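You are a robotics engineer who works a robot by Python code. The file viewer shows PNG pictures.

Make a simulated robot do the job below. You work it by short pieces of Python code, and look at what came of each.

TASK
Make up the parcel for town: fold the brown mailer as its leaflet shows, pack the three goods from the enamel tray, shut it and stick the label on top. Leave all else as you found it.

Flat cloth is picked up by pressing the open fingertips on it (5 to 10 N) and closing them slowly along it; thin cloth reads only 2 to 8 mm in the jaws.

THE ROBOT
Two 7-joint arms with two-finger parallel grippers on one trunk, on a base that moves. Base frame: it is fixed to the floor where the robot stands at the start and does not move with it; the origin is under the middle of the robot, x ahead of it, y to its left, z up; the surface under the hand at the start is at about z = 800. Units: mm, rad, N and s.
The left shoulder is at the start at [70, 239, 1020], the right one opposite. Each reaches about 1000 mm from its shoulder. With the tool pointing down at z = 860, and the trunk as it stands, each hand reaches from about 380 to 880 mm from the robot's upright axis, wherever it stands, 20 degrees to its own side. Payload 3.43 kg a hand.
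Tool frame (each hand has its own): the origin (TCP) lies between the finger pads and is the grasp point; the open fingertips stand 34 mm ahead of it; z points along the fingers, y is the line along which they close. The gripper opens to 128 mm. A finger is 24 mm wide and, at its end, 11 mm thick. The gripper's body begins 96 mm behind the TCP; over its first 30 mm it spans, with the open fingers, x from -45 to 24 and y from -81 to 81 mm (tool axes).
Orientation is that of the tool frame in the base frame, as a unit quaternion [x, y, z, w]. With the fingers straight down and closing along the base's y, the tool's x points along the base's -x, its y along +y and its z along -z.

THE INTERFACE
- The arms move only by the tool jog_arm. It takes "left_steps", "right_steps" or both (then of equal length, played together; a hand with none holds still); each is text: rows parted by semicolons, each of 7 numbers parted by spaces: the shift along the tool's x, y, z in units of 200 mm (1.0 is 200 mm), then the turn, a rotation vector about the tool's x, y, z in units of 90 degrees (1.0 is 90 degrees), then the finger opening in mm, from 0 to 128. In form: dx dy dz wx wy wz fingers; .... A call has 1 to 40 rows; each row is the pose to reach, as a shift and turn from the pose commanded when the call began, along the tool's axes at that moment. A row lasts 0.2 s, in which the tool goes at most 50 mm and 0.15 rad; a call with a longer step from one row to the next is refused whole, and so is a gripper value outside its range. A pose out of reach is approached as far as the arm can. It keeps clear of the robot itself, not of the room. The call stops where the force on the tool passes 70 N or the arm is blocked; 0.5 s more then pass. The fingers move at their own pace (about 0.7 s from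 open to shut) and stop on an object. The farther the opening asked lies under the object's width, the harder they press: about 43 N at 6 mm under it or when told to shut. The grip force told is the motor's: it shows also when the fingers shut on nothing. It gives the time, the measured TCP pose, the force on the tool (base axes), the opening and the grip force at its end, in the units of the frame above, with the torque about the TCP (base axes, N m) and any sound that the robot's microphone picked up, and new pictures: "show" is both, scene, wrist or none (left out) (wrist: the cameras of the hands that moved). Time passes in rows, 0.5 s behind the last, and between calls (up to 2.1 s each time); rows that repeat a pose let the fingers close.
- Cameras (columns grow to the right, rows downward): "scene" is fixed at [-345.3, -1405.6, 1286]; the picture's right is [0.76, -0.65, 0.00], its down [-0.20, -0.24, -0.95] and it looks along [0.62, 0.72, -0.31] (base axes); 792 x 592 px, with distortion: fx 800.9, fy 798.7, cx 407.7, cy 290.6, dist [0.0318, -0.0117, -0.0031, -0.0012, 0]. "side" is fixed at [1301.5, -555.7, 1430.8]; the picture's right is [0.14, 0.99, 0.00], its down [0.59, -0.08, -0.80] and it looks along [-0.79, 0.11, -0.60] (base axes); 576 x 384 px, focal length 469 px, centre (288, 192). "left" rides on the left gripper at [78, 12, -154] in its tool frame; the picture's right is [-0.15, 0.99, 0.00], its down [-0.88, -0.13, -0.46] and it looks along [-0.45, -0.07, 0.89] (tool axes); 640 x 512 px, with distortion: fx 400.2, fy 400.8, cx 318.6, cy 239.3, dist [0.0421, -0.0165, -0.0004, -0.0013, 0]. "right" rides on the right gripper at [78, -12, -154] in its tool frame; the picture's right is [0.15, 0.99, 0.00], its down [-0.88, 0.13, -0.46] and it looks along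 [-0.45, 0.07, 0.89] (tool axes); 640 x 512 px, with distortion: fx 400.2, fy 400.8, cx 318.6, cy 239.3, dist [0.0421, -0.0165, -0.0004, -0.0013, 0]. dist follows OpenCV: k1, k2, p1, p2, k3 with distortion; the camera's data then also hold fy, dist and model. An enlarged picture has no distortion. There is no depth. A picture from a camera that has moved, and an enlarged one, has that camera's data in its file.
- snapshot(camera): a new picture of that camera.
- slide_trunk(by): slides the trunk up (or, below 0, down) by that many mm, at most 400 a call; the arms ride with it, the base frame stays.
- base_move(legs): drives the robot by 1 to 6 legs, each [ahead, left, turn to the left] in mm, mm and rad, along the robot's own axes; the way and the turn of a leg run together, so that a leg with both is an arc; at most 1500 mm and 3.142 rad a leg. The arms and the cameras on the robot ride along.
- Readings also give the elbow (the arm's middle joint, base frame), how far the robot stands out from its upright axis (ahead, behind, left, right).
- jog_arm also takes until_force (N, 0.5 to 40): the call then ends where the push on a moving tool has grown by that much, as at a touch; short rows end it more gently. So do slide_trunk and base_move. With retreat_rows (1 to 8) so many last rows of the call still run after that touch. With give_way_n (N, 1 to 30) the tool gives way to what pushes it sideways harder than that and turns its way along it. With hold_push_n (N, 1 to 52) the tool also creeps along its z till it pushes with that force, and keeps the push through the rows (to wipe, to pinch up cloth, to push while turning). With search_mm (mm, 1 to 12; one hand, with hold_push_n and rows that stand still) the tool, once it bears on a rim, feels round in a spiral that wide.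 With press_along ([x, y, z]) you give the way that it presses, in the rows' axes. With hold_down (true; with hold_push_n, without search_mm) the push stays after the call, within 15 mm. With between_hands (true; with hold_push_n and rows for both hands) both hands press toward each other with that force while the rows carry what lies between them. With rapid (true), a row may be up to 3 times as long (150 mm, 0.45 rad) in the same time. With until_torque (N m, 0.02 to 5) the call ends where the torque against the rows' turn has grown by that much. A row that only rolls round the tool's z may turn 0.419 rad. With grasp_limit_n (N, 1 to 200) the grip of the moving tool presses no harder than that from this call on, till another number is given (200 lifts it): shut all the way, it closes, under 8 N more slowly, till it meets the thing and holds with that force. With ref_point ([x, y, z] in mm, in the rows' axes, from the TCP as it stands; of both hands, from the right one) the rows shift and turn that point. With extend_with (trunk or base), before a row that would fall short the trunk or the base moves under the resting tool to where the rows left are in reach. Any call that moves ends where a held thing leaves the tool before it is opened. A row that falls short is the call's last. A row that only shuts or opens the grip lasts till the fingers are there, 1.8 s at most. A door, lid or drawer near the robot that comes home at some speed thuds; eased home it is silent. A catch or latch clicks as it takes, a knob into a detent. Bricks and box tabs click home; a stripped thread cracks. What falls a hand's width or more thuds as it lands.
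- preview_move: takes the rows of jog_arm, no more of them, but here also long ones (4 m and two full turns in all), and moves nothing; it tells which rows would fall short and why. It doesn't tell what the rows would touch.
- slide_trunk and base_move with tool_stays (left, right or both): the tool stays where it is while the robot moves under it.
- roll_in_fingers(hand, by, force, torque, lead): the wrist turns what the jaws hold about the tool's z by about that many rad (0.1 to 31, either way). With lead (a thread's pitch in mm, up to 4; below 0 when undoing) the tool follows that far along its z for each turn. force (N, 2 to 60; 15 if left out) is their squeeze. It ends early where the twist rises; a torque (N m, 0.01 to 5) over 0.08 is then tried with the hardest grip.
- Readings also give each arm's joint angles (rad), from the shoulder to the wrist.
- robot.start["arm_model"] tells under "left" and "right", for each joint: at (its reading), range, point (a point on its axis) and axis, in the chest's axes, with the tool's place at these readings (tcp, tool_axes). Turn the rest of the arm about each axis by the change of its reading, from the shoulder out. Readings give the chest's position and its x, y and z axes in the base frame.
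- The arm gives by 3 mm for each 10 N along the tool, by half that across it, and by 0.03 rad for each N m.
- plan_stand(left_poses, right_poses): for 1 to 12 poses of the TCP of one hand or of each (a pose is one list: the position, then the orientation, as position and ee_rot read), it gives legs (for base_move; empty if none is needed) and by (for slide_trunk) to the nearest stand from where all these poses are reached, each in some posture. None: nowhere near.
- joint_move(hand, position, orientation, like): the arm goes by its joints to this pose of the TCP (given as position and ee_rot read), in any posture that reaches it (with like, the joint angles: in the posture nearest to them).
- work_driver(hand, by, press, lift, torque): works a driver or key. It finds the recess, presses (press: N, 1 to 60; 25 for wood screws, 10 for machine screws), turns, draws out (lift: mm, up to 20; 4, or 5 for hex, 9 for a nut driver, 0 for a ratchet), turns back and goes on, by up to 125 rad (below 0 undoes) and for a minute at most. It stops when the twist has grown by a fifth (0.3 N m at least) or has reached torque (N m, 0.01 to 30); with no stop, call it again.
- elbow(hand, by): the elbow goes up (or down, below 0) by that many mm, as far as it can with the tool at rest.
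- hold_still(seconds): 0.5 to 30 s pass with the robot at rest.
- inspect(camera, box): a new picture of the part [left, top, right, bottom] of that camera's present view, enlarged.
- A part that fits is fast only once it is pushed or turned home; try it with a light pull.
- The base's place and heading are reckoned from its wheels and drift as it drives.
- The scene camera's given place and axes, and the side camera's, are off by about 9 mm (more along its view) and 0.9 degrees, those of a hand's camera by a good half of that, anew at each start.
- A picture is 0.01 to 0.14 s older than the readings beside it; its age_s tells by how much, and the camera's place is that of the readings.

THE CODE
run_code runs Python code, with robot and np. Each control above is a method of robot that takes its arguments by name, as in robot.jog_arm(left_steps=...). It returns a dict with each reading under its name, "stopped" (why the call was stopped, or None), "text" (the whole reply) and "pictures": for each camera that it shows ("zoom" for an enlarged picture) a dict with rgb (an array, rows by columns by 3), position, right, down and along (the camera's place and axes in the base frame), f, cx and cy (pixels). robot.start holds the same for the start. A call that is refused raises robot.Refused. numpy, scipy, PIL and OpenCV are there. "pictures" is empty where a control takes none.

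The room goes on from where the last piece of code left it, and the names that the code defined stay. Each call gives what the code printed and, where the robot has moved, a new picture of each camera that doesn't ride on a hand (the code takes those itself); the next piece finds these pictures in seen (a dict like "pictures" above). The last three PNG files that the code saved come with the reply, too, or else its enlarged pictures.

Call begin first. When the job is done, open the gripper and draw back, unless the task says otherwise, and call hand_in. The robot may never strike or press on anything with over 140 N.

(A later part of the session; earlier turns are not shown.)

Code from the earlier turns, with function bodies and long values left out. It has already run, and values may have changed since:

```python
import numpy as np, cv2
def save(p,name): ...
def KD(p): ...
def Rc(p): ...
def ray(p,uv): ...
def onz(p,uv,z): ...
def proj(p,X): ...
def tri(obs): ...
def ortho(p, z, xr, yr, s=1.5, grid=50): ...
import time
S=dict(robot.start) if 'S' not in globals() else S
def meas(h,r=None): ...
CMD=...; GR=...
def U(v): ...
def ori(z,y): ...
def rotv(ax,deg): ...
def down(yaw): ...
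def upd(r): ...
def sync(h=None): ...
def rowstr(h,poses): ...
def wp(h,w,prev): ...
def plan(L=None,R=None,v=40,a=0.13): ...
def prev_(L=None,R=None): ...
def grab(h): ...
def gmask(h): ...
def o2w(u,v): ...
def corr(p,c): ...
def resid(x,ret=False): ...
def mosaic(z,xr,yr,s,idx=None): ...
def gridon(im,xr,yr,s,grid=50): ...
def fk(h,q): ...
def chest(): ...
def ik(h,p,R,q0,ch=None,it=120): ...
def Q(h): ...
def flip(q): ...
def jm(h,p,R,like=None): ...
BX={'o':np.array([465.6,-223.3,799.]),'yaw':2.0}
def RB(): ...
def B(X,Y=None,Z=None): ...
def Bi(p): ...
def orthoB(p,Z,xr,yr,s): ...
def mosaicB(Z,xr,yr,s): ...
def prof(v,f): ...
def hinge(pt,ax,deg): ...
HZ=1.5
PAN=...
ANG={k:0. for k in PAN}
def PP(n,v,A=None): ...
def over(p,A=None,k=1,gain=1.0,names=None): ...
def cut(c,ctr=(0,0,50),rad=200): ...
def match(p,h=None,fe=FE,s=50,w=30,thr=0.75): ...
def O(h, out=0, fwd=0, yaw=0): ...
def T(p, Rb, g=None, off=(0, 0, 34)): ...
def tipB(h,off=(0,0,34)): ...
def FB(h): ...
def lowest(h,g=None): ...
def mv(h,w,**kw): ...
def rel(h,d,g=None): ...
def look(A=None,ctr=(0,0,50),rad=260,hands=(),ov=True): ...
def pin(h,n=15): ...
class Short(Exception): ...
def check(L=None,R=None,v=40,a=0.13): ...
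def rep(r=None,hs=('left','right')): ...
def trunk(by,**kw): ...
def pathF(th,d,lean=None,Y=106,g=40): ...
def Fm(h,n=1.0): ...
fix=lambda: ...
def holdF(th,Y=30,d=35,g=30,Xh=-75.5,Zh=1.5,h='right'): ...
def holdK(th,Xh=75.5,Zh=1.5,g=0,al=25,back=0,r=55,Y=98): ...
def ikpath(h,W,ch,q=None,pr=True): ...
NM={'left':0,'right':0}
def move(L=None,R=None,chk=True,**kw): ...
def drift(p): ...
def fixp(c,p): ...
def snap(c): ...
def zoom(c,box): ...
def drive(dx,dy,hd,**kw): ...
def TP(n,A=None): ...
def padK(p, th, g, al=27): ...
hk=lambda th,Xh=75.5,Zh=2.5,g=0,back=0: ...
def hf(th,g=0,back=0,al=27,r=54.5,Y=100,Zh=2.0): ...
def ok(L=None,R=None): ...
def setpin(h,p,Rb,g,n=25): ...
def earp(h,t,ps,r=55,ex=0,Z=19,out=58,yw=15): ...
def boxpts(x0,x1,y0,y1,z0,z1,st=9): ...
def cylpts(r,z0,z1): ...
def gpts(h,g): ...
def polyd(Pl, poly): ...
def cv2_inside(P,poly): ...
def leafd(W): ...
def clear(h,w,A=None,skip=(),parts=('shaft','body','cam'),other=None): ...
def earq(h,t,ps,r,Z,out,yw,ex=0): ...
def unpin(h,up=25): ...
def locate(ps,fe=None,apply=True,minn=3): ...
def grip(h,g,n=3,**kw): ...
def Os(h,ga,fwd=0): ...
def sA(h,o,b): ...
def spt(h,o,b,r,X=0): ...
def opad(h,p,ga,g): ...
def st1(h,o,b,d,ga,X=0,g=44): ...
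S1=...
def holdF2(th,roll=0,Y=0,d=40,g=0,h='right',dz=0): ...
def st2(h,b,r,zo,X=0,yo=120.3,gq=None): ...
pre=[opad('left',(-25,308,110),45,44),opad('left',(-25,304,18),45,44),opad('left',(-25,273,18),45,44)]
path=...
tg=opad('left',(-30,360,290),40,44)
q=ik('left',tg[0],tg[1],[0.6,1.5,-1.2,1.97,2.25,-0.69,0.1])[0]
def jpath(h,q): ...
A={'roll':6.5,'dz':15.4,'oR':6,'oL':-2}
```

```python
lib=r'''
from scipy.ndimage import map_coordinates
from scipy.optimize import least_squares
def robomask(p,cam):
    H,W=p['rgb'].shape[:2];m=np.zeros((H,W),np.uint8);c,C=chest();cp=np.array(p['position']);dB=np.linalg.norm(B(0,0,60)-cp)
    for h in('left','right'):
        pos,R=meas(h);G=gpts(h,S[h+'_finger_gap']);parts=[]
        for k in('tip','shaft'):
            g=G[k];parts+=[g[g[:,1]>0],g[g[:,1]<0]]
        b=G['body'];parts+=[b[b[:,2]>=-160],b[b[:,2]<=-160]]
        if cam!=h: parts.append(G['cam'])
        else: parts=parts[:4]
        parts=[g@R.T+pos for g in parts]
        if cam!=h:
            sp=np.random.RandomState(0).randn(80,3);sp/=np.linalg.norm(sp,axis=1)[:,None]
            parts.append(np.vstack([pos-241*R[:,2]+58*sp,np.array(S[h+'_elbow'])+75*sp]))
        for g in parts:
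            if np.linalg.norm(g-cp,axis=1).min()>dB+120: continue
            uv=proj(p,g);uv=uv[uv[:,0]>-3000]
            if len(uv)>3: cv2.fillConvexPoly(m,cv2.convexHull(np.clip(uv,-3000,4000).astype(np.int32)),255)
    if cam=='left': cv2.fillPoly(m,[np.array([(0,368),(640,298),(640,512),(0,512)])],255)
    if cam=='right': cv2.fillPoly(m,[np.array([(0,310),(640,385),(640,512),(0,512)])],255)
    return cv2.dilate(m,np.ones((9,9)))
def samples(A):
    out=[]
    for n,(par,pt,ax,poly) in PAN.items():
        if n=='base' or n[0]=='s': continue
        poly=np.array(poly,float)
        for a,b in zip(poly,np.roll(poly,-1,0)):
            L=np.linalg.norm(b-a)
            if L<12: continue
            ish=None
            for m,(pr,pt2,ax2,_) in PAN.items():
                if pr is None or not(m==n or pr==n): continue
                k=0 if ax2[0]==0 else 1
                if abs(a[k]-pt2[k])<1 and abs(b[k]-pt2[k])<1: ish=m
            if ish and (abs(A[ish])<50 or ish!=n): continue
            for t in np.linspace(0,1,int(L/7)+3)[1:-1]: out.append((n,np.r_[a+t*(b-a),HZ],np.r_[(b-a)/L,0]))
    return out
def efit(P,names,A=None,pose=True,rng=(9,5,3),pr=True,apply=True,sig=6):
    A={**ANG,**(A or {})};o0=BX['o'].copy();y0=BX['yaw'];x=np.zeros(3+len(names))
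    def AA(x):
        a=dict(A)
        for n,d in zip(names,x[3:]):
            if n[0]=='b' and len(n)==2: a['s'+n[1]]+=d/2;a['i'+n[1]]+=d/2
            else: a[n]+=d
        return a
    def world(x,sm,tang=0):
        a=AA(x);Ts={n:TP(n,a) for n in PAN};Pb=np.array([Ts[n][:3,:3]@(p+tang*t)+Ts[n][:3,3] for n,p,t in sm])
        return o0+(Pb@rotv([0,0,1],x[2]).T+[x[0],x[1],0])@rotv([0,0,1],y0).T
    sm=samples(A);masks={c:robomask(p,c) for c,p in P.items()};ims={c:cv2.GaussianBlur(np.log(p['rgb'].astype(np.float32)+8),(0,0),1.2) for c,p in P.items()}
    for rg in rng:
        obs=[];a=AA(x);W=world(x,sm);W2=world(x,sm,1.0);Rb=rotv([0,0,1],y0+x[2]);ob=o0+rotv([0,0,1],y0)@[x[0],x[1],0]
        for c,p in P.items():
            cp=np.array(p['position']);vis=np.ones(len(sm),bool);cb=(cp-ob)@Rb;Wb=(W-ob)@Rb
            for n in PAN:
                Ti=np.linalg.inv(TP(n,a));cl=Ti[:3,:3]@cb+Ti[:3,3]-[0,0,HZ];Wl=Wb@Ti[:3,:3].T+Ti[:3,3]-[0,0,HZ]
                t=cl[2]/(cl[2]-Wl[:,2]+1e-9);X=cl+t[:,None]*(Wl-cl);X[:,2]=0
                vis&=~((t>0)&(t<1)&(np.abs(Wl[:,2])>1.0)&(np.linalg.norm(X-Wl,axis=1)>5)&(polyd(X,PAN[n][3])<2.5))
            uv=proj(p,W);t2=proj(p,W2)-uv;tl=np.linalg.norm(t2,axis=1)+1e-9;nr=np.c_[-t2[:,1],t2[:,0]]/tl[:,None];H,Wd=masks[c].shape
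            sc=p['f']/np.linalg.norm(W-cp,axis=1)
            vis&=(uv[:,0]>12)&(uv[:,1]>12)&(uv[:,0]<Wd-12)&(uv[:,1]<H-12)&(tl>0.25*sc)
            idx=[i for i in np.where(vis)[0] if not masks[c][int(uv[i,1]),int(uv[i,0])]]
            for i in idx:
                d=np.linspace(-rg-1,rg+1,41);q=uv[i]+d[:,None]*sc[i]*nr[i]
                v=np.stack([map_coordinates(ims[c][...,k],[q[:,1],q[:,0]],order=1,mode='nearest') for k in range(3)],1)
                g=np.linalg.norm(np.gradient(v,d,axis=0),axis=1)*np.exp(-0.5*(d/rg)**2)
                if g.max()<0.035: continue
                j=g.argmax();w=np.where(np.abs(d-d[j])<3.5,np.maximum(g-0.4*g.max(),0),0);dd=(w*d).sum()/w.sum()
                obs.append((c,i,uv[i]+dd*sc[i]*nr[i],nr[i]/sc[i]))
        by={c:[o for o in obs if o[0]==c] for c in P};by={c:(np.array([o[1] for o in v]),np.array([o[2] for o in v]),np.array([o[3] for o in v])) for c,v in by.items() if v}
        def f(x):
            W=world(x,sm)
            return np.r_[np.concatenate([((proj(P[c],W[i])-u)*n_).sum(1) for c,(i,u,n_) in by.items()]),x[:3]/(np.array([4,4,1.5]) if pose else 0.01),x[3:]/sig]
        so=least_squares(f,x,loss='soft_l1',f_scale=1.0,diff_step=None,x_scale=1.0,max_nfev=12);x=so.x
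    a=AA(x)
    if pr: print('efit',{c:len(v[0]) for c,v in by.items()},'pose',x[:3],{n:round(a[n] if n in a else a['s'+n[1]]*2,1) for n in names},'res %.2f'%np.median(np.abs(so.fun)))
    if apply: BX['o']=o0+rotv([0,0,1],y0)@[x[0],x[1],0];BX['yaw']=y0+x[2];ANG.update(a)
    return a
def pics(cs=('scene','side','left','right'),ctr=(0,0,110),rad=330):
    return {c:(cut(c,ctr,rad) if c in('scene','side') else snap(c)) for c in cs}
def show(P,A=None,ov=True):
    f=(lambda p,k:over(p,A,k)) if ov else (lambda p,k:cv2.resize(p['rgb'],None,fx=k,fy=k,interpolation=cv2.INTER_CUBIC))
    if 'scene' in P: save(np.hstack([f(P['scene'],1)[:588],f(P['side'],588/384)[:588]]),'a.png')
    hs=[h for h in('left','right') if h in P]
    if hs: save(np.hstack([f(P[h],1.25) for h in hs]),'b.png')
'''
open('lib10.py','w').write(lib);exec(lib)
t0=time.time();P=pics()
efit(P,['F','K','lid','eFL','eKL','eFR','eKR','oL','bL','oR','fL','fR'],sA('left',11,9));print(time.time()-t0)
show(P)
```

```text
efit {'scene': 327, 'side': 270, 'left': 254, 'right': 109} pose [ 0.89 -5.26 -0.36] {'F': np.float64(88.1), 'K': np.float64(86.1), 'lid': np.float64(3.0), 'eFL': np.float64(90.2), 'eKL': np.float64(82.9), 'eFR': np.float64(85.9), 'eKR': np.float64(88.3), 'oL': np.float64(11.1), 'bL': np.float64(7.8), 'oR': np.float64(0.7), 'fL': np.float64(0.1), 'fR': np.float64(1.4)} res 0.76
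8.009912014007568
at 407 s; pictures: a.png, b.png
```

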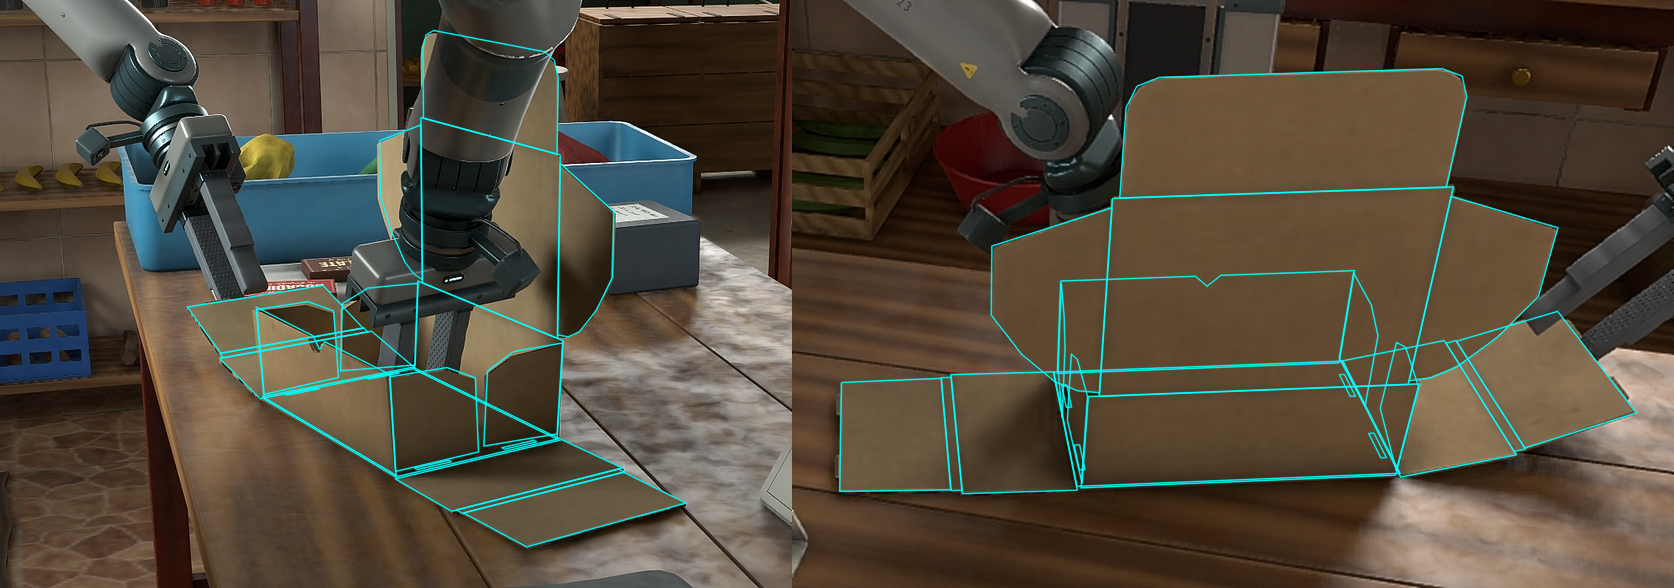

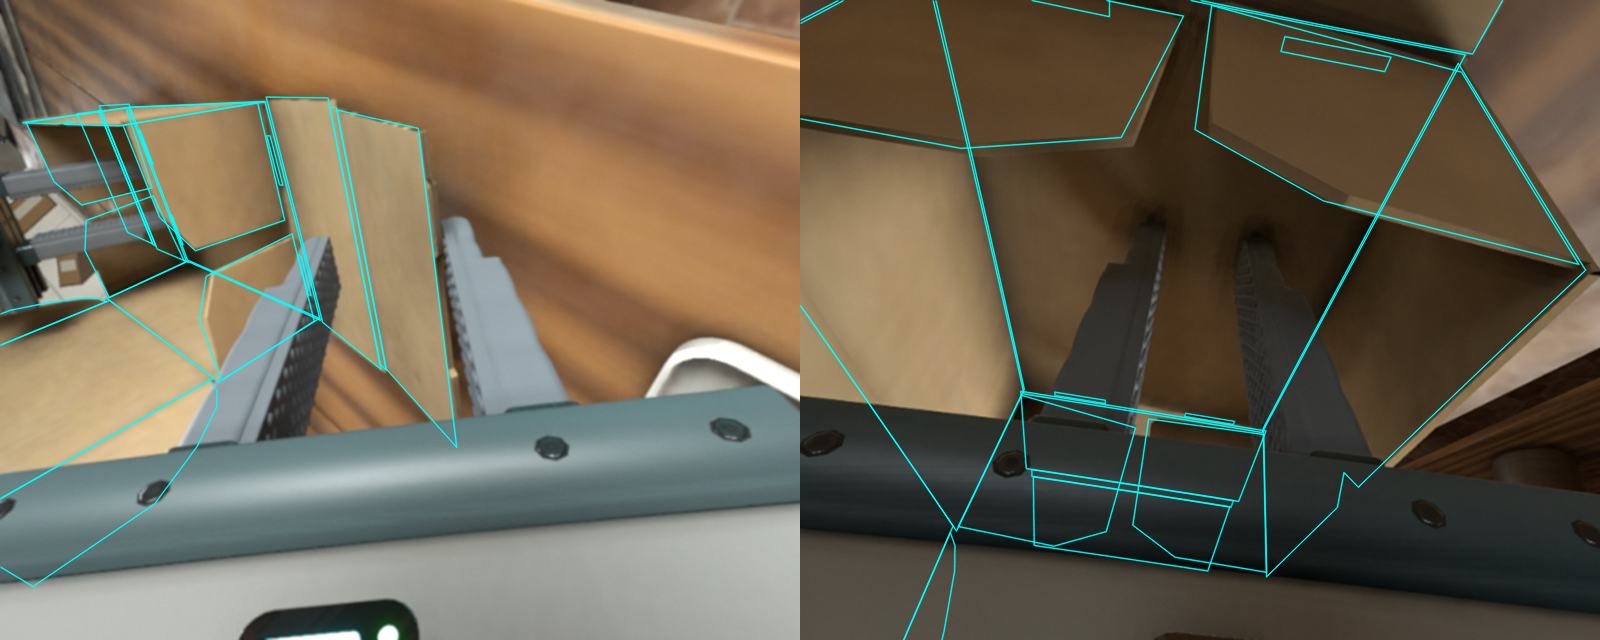

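```python
Xs=[-14,-10,-6,-5,-5,-5,-5]
r=mv('left',[st1('left',*e,X=x) for e,x in zip(S1[2:9],Xs)],v=8,until_force=6,q=True);print(Fm('left'),FB('right'))
P=pics();efit(P,['F','K','lid','oL','bL'],sA('left',88,22),rng=(12,6,3),sig=15);show(P)
```

```text
[-0.03  1.5   0.8 ] [-3.94 -6.66 22.7 ]
efit {'scene': 301, 'side': 232, 'left': 191, 'right': 121} pose [ 1.12  0.69 -0.21] {'F': np.float64(88.5), 'K': np.float64(85.7), 'lid': np.float64(2.5), 'oL': np.float64(88.9), 'bL': np.float64(20.6)} res 0.84
at 419 s; pictures: scene, side, a.png, b.png
```

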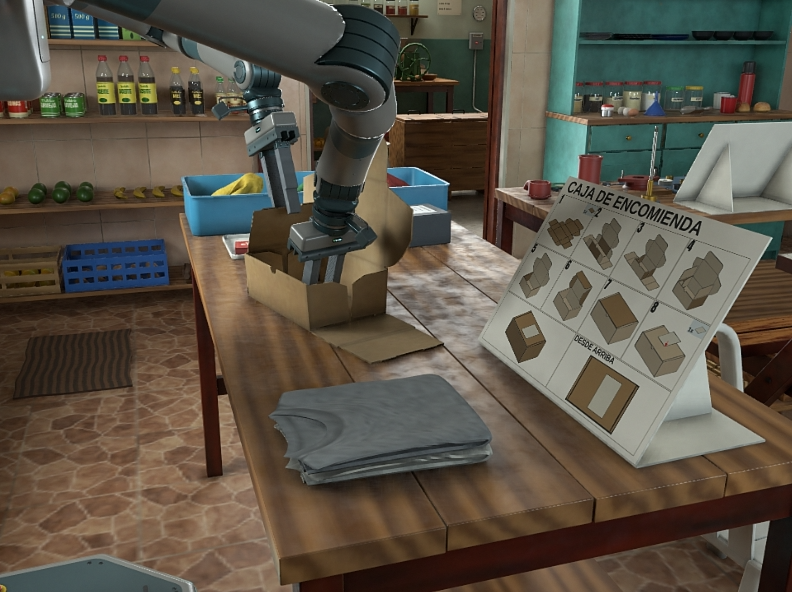

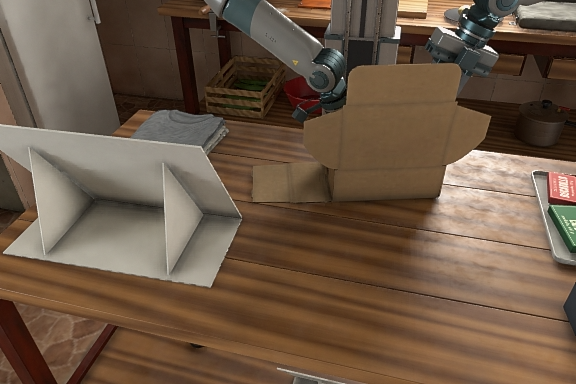

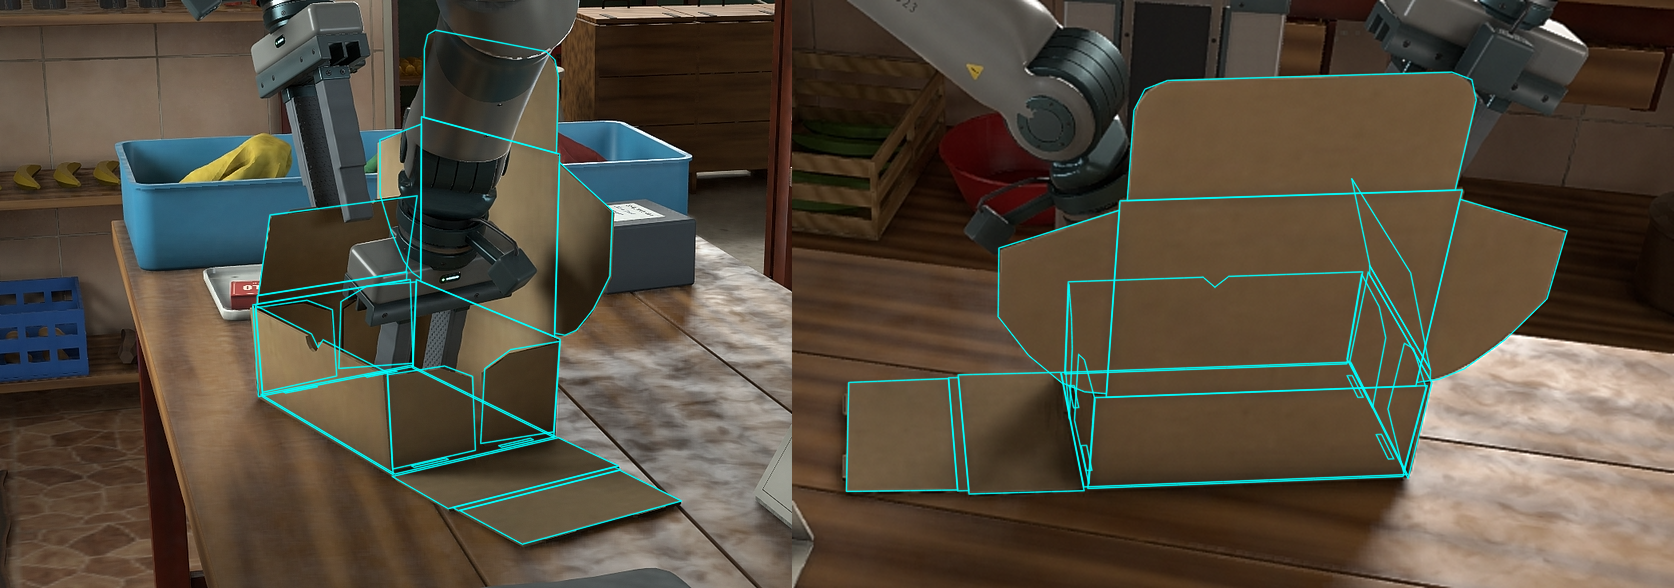

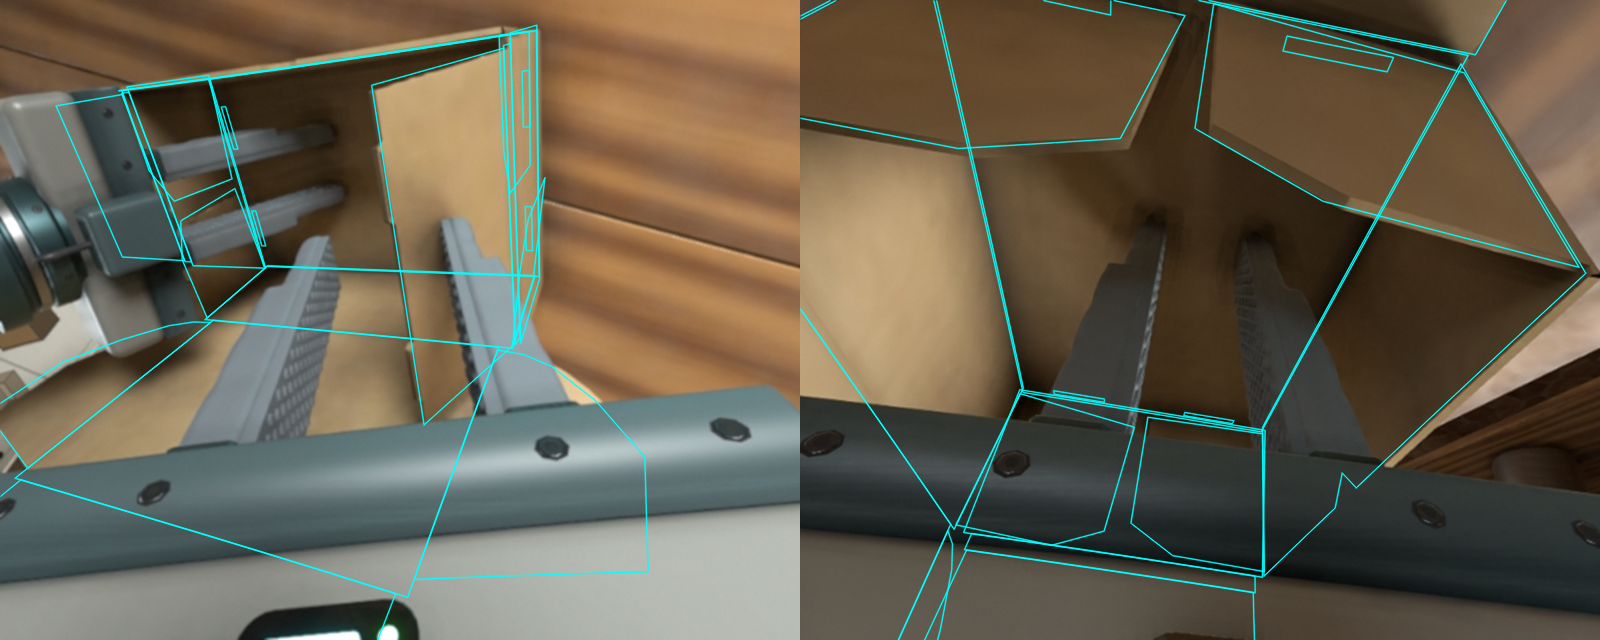

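```python
hp=(*meas('right'),30)
print(clear('left',st1('left',*S1[-1],X=-3),sA('left',89,78),other=hp))
r=mv('left',[st1('left',*e,X=-3) for e in S1[9:]],v=8,until_force=7,q=True);print(Fm('left'),FB('right'))
P=pics();efit(P,['F','K','lid','oL','bL'],sA('left',89,78),rng=(12,6,3),sig=15);save(over(P['left'],k=1.25),'c.png')
mv('left',[st1('left',86,62,25,20,X=-3),st1('left',72,52,25,20,X=-3),st1('left',60,42,25,22,X=-3),opad('left',(-3,185,140),25,44)],v=10,q=True)
P=pics();efit(P,['F','K','lid','oL','bL'],sA('left',62,40),rng=(22,12,6,3),sig=25);show(P)
```

```text
shaft-iL 37, body-lid 42, body-fL 42
[2.42 1.02 1.2 ] [-3.95 -6.28 23.6 ]
efit {'scene': 297, 'side': 223, 'left': 165, 'right': 118} pose [-0.33 -0.31  0.05] {'F': np.float64(88.8), 'K': np.float64(85.7), 'lid': np.float64(2.5), 'oL': np.float64(89.7), 'bL': np.float64(78.6)} res 0.86
efit {'scene': 312, 'side': 240, 'left': 191, 'right': 118} pose [-0.09  0.15 -0.02] {'F': np.float64(88.5), 'K': np.float64(85.5), 'lid': np.float64(2.8), 'oL': np.float64(61.6), 'bL': np.float64(36.4)} res 0.85
at 427 s; pictures: scene, side, c.png, a.png, b.png
```

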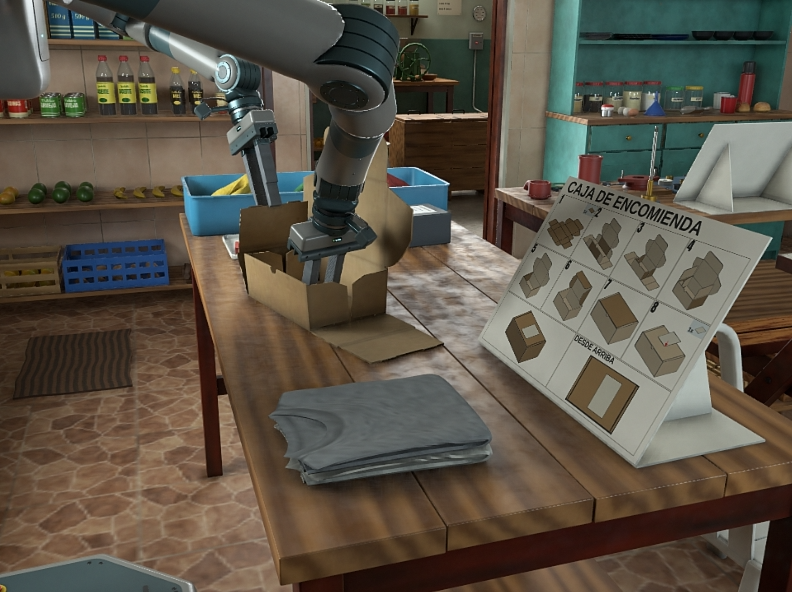

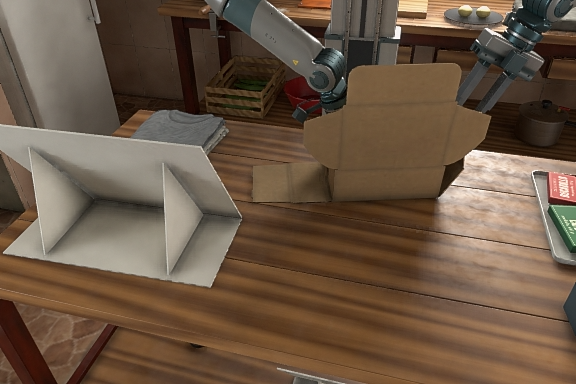

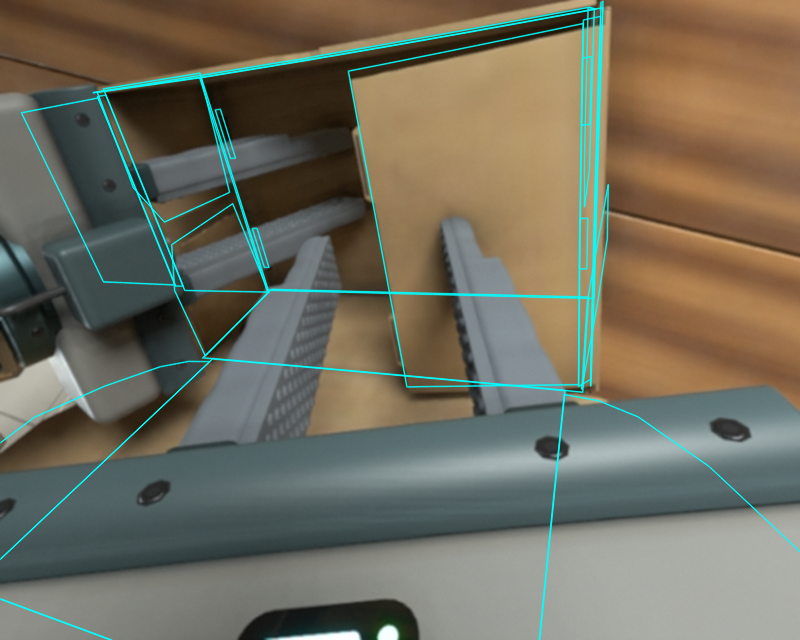

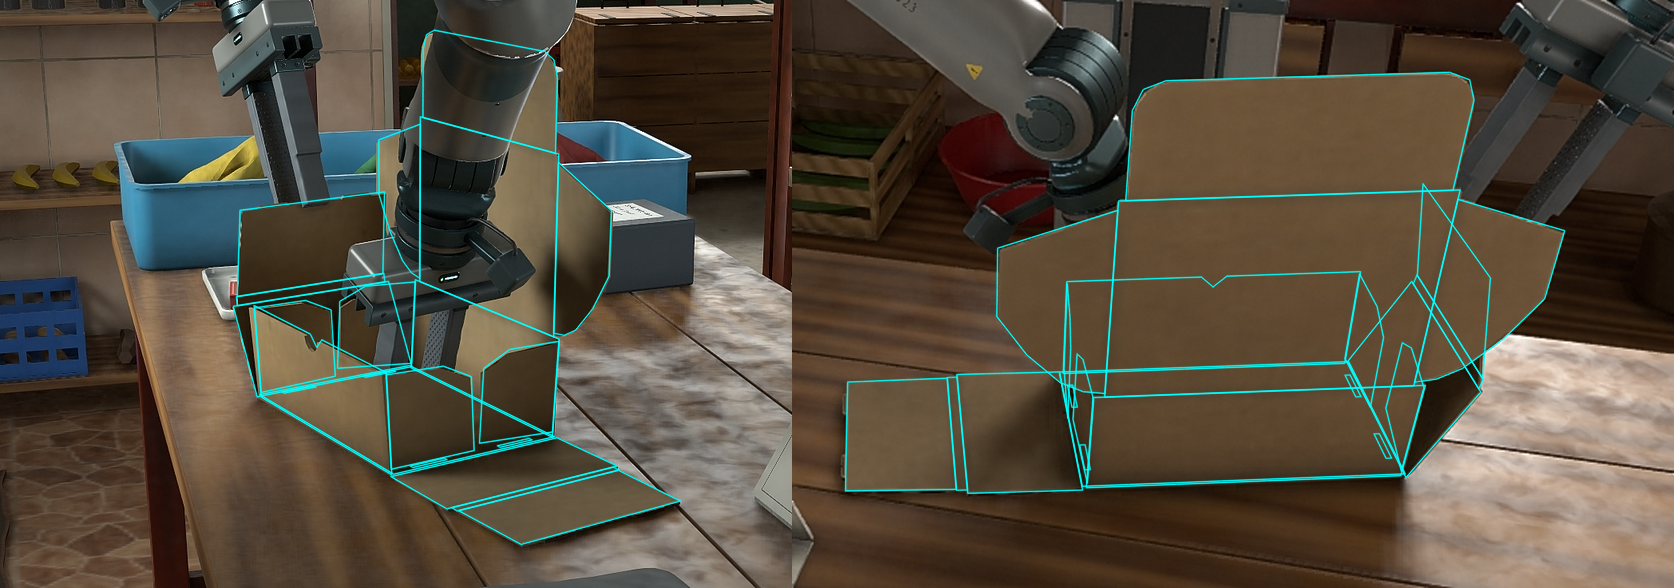

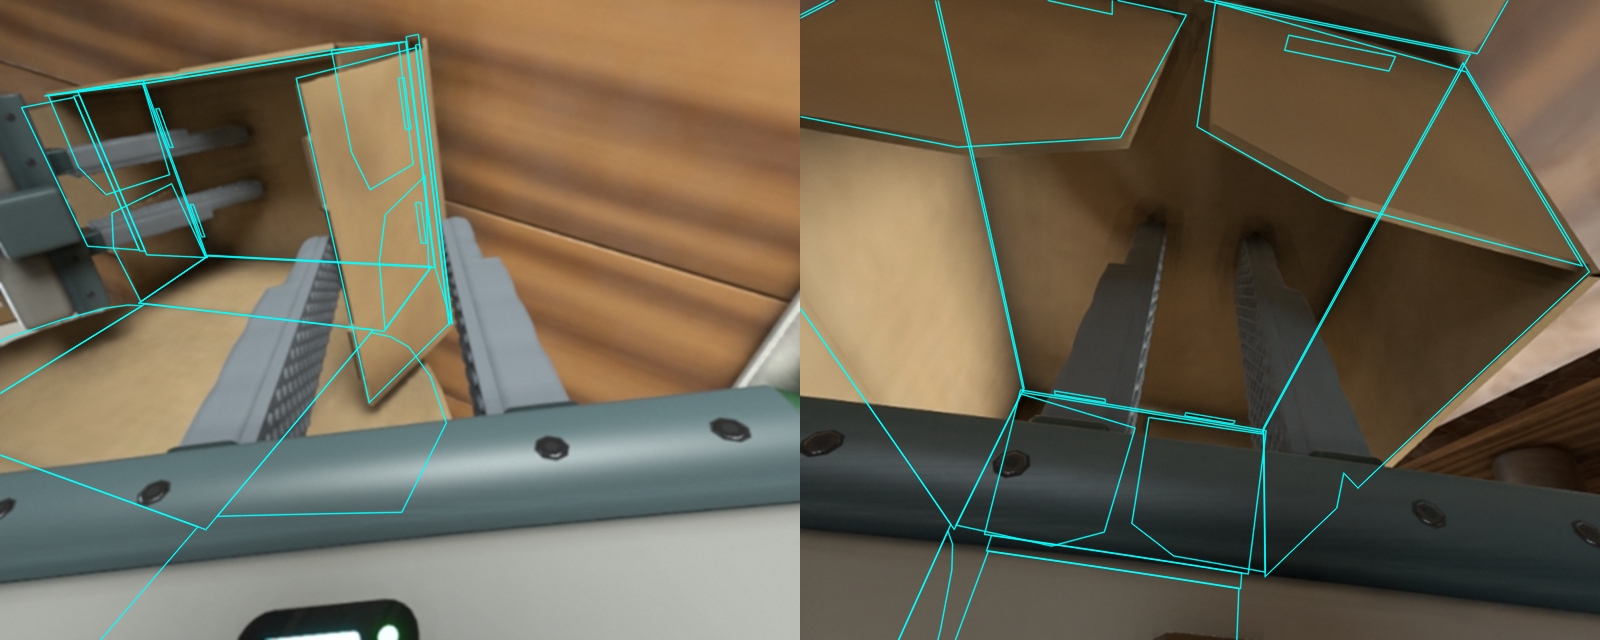

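```python
def s2path(h,b0,b1,X=-2,step=7.5,yo=120.3):
    out=[];gl=None
    for b in np.arange(b0,b1+0.01,step):
        r=np.interp(b,[45,90,135,160,175],[50,48,50,54,58]);zo=np.interp(b,[45,90,135,150,160,175],[68,62,50,41,35.6,27.5])
        po,ga,g=st2(h,b,r,zo,X,yo)
        gq=round(g/3.5)*3.5;out.append(opad(h,po,max(ga,0),gq))
    return out
p,R=CMD['left'];mv('left',[(p-45*R[:,2],R,44),opad('left',(-2,235,120),45,72),opad('left',(-2,210,60),56.5,73.5)],v=20,hold=1,q=True)
for b in(45,90,135,165): print(clear('left',s2path('left',b,b)[0],sA('left',90,b),other=hp))
mv('left',s2path('left',45,45),v=8,until_force=7,q=True);print(Fm('left',.5))
r=mv('left',s2path('left',52.5,105),v=8,until_force=7,q=True);print(Fm('left'),FB('right'),S['left_gripper_force'])
P=pics();efit(P,['F','K','lid','oL','bL'],sA('left',89,105),rng=(12,6,3),sig=15);show(P)
```

```text
shaft-eKL 33, shaft-oL 35, shaft-sL 35
shaft-oL 23, shaft-sL 23, shaft-eKL 26
shaft-oL 6, shaft-sL 6, shaft-iL 11
shaft-oL 1, shaft-eKL 2, shaft-sL 2
[0.01 1.   0.1 ]
L tip [-3.12 95.31 86.03] cmd-m [-0.09 -0.12 -0.09] F [0.55 0.55 0.2 ] gap 63.5 gf 0.7
    ['stopped in row 6 (left hand): the force on the tool changed by as much as was asked; the commanded pose now li']
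[-0.47  0.76  1.3 ] [-2.42 -6.64 23.9 ] 0.5
efit {'scene': 290, 'side': 224, 'left': 165, 'right': 118} pose [ 0.37  0.01 -0.16] {'F': np.float64(88.4), 'K': np.float64(85.4), 'lid': np.float64(2.9), 'oL': np.float64(81.0), 'bL': np.float64(102.6)} res 0.82
at 437 s; pictures: scene, side, a.png, b.png
```

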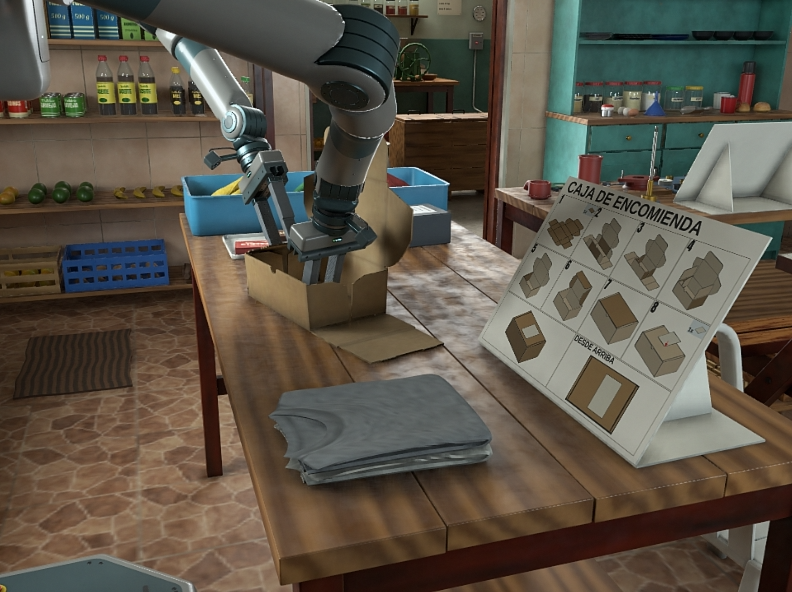

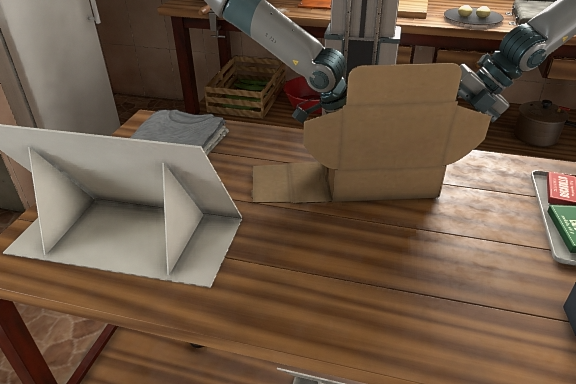

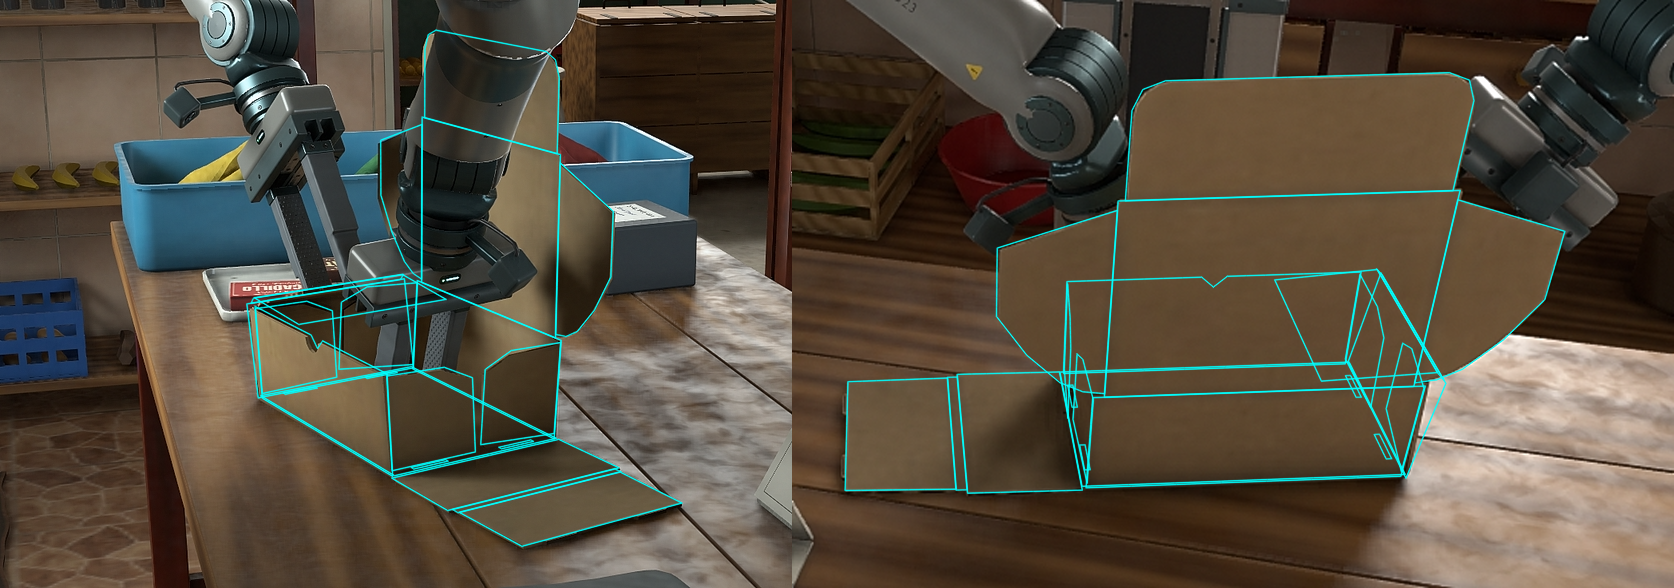

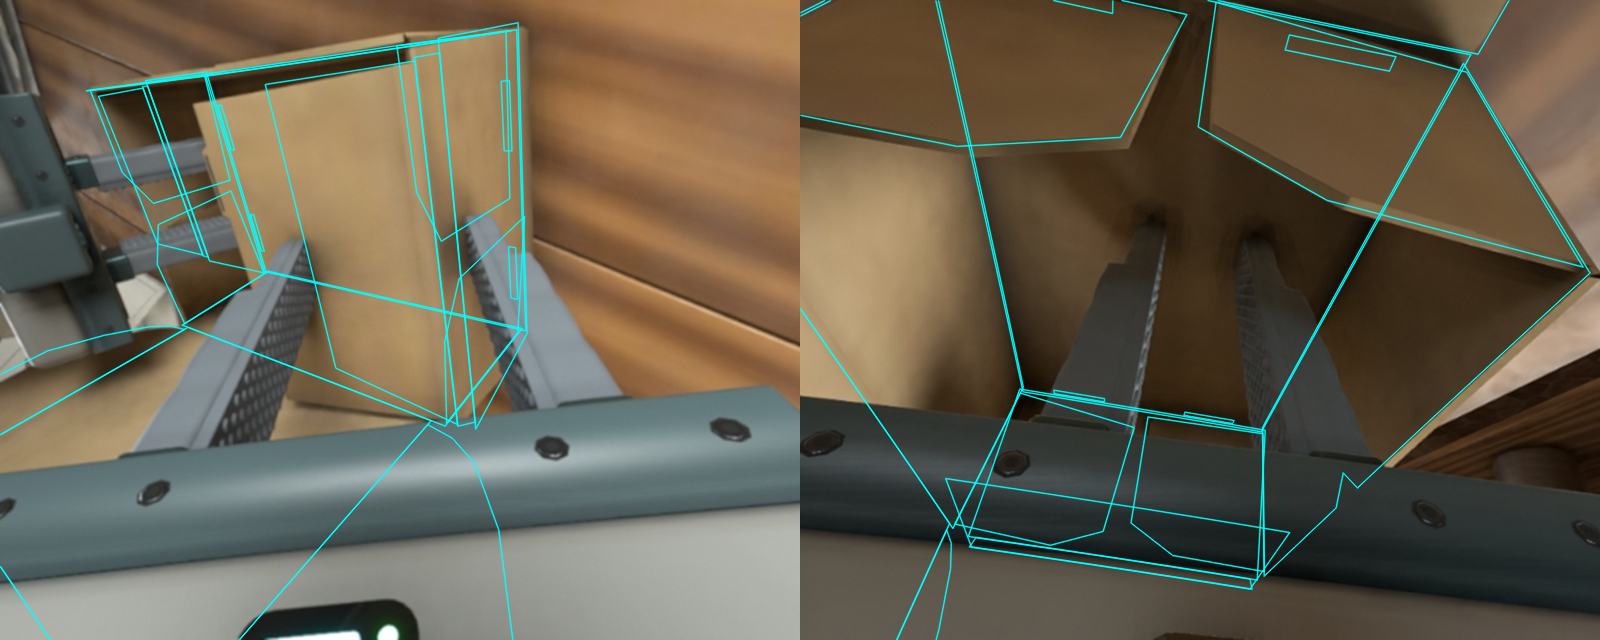

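```python
efit(P,['F','K','lid','oL','bL'],sA('left',90,72),rng=(12,6,3),sig=15);print(tipB('left',(0,S['left_finger_gap']/2,34)))
r=mv('left',s2path('left',75,120,yo=122.5),v=8,until_force=9,q=True);print(Fm('left'),FB('right'),S['left_gripper_force'],tipB('left',(0,S['left_finger_gap']/2,34)))
P=pics();efit(P,['F','K','lid','oL','bL'],sA('left',89,120),rng=(8,5,3),sig=8,pose=False,apply=False);show(P,sA('left',89,120))
```

```text
efit {'scene': 289, 'side': 228, 'left': 156, 'right': 118} pose [-0.11  0.09  0.06] {'F': np.float64(88.5), 'K': np.float64(85.4), 'lid': np.float64(2.9), 'oL': np.float64(88.1), 'bL': np.float64(72.8)} res 0.87
[ -3.71 120.38  66.79]
[ 2.05 -0.42  2.5 ] [-3.8  -5.67 23.7 ] 0.7 [ -0.71 121.03  52.13]
efit {'scene': 272, 'side': 216, 'left': 153, 'right': 119} pose [-0.  0.  0.] {'F': np.float64(86.8), 'K': np.float64(85.4), 'lid': np.float64(2.9), 'oL': np.float64(87.1), 'bL': np.float64(116.9)} res 0.79
at 440 s; pictures: scene, side, a.png, b.png
```

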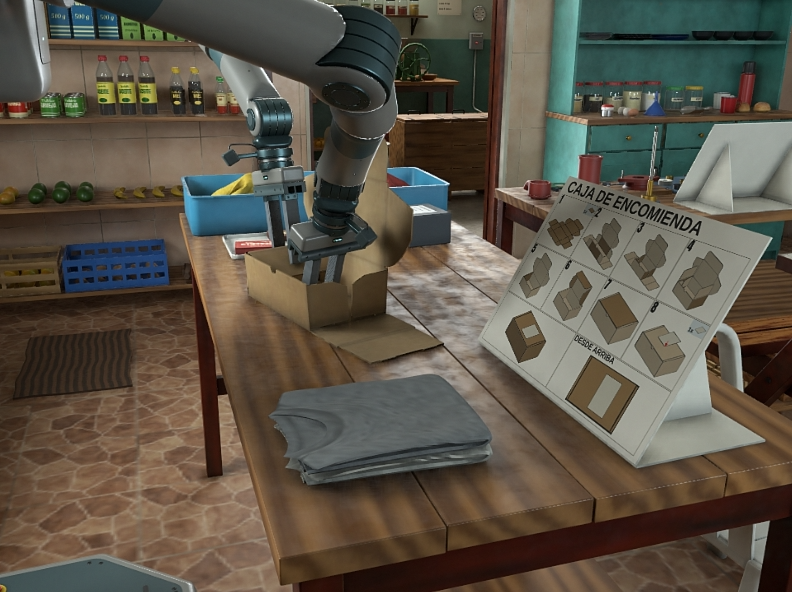

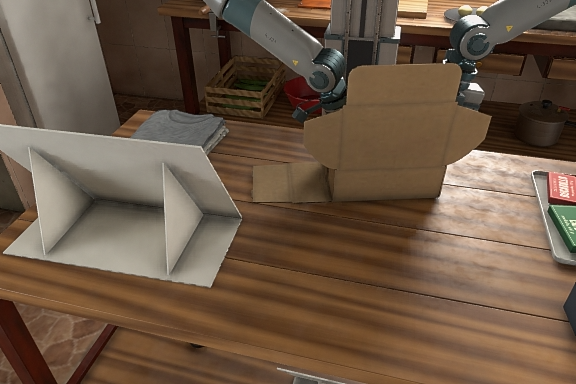

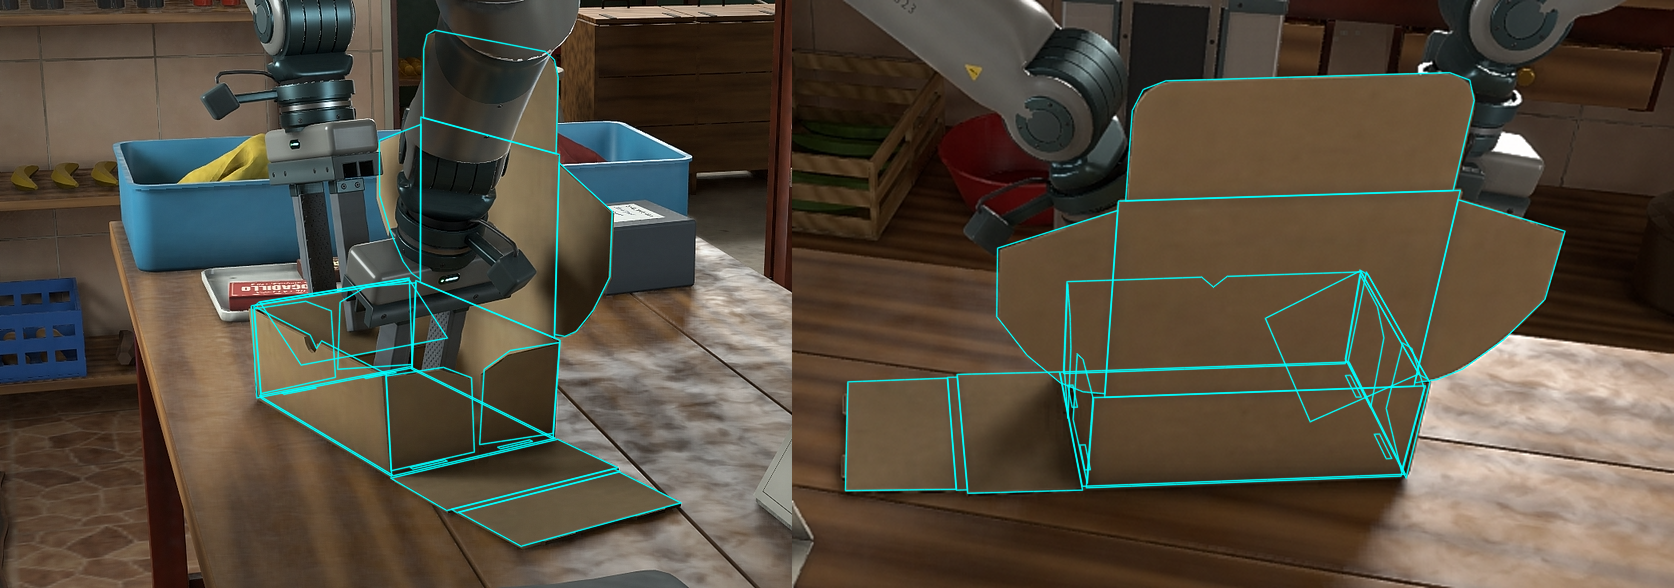

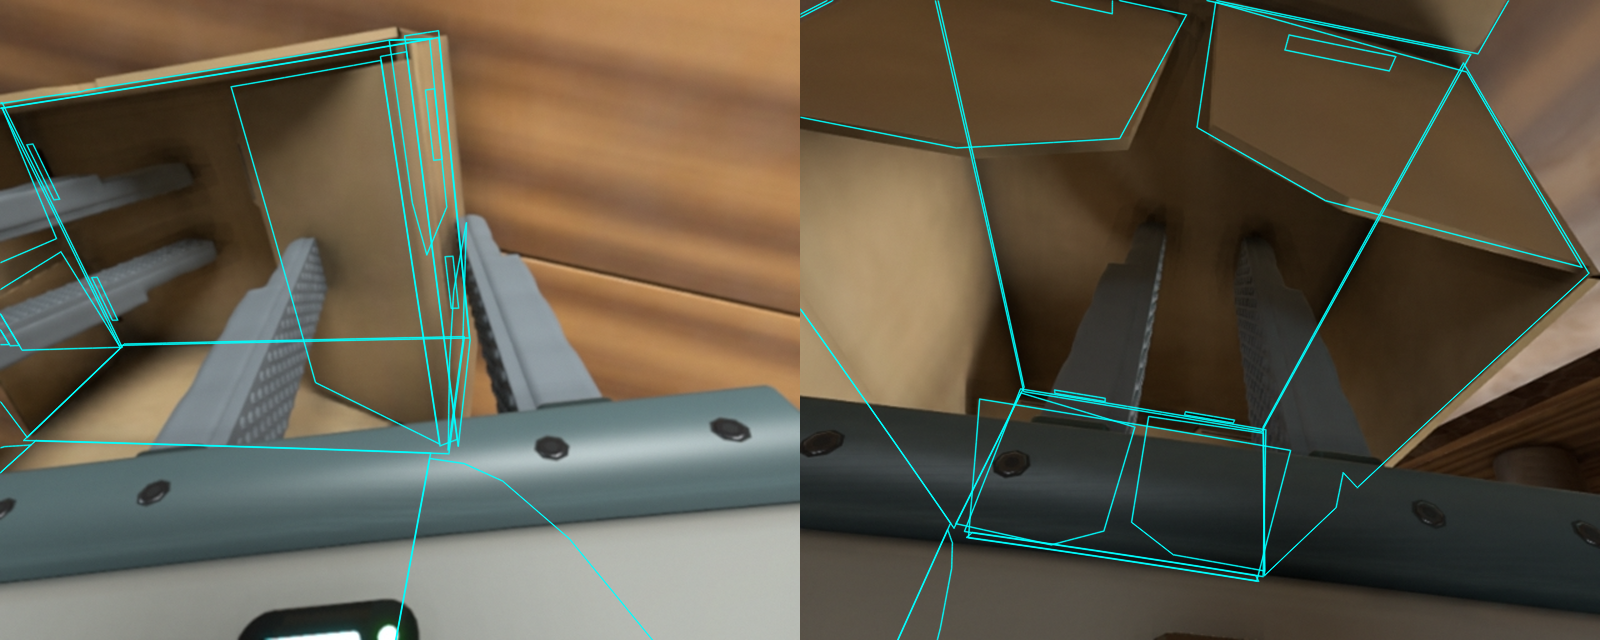

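```python
r=mv('left',s2path('left',127.5,157.5,yo=122),v=8,until_force=9,q=True);print(Fm('left'),FB('right'),S['left_gripper_force'],S['left_finger_gap'],tipB('left',(0,S['left_finger_gap']/2,34)))
P=pics();show(P,sA('left',89,157),ov=False)
```

```text
L tip [ -1.79 101.15  50.45] cmd-m [-0.12 -0.35  0.34] F [ 0.58  2.46 -1.2 ] gap 39.0 gf 2.8
    ['stopped in row 4 (left hand): the force on the tool changed by as much as was asked; the commanded pose now li']
[-1.96  2.83  0.1 ] [-3.36 -6.13 23.2 ] 2.5 38.9 [ -1.82 120.41  49.77]
at 442 s; pictures: scene, side, a.png, b.png
```

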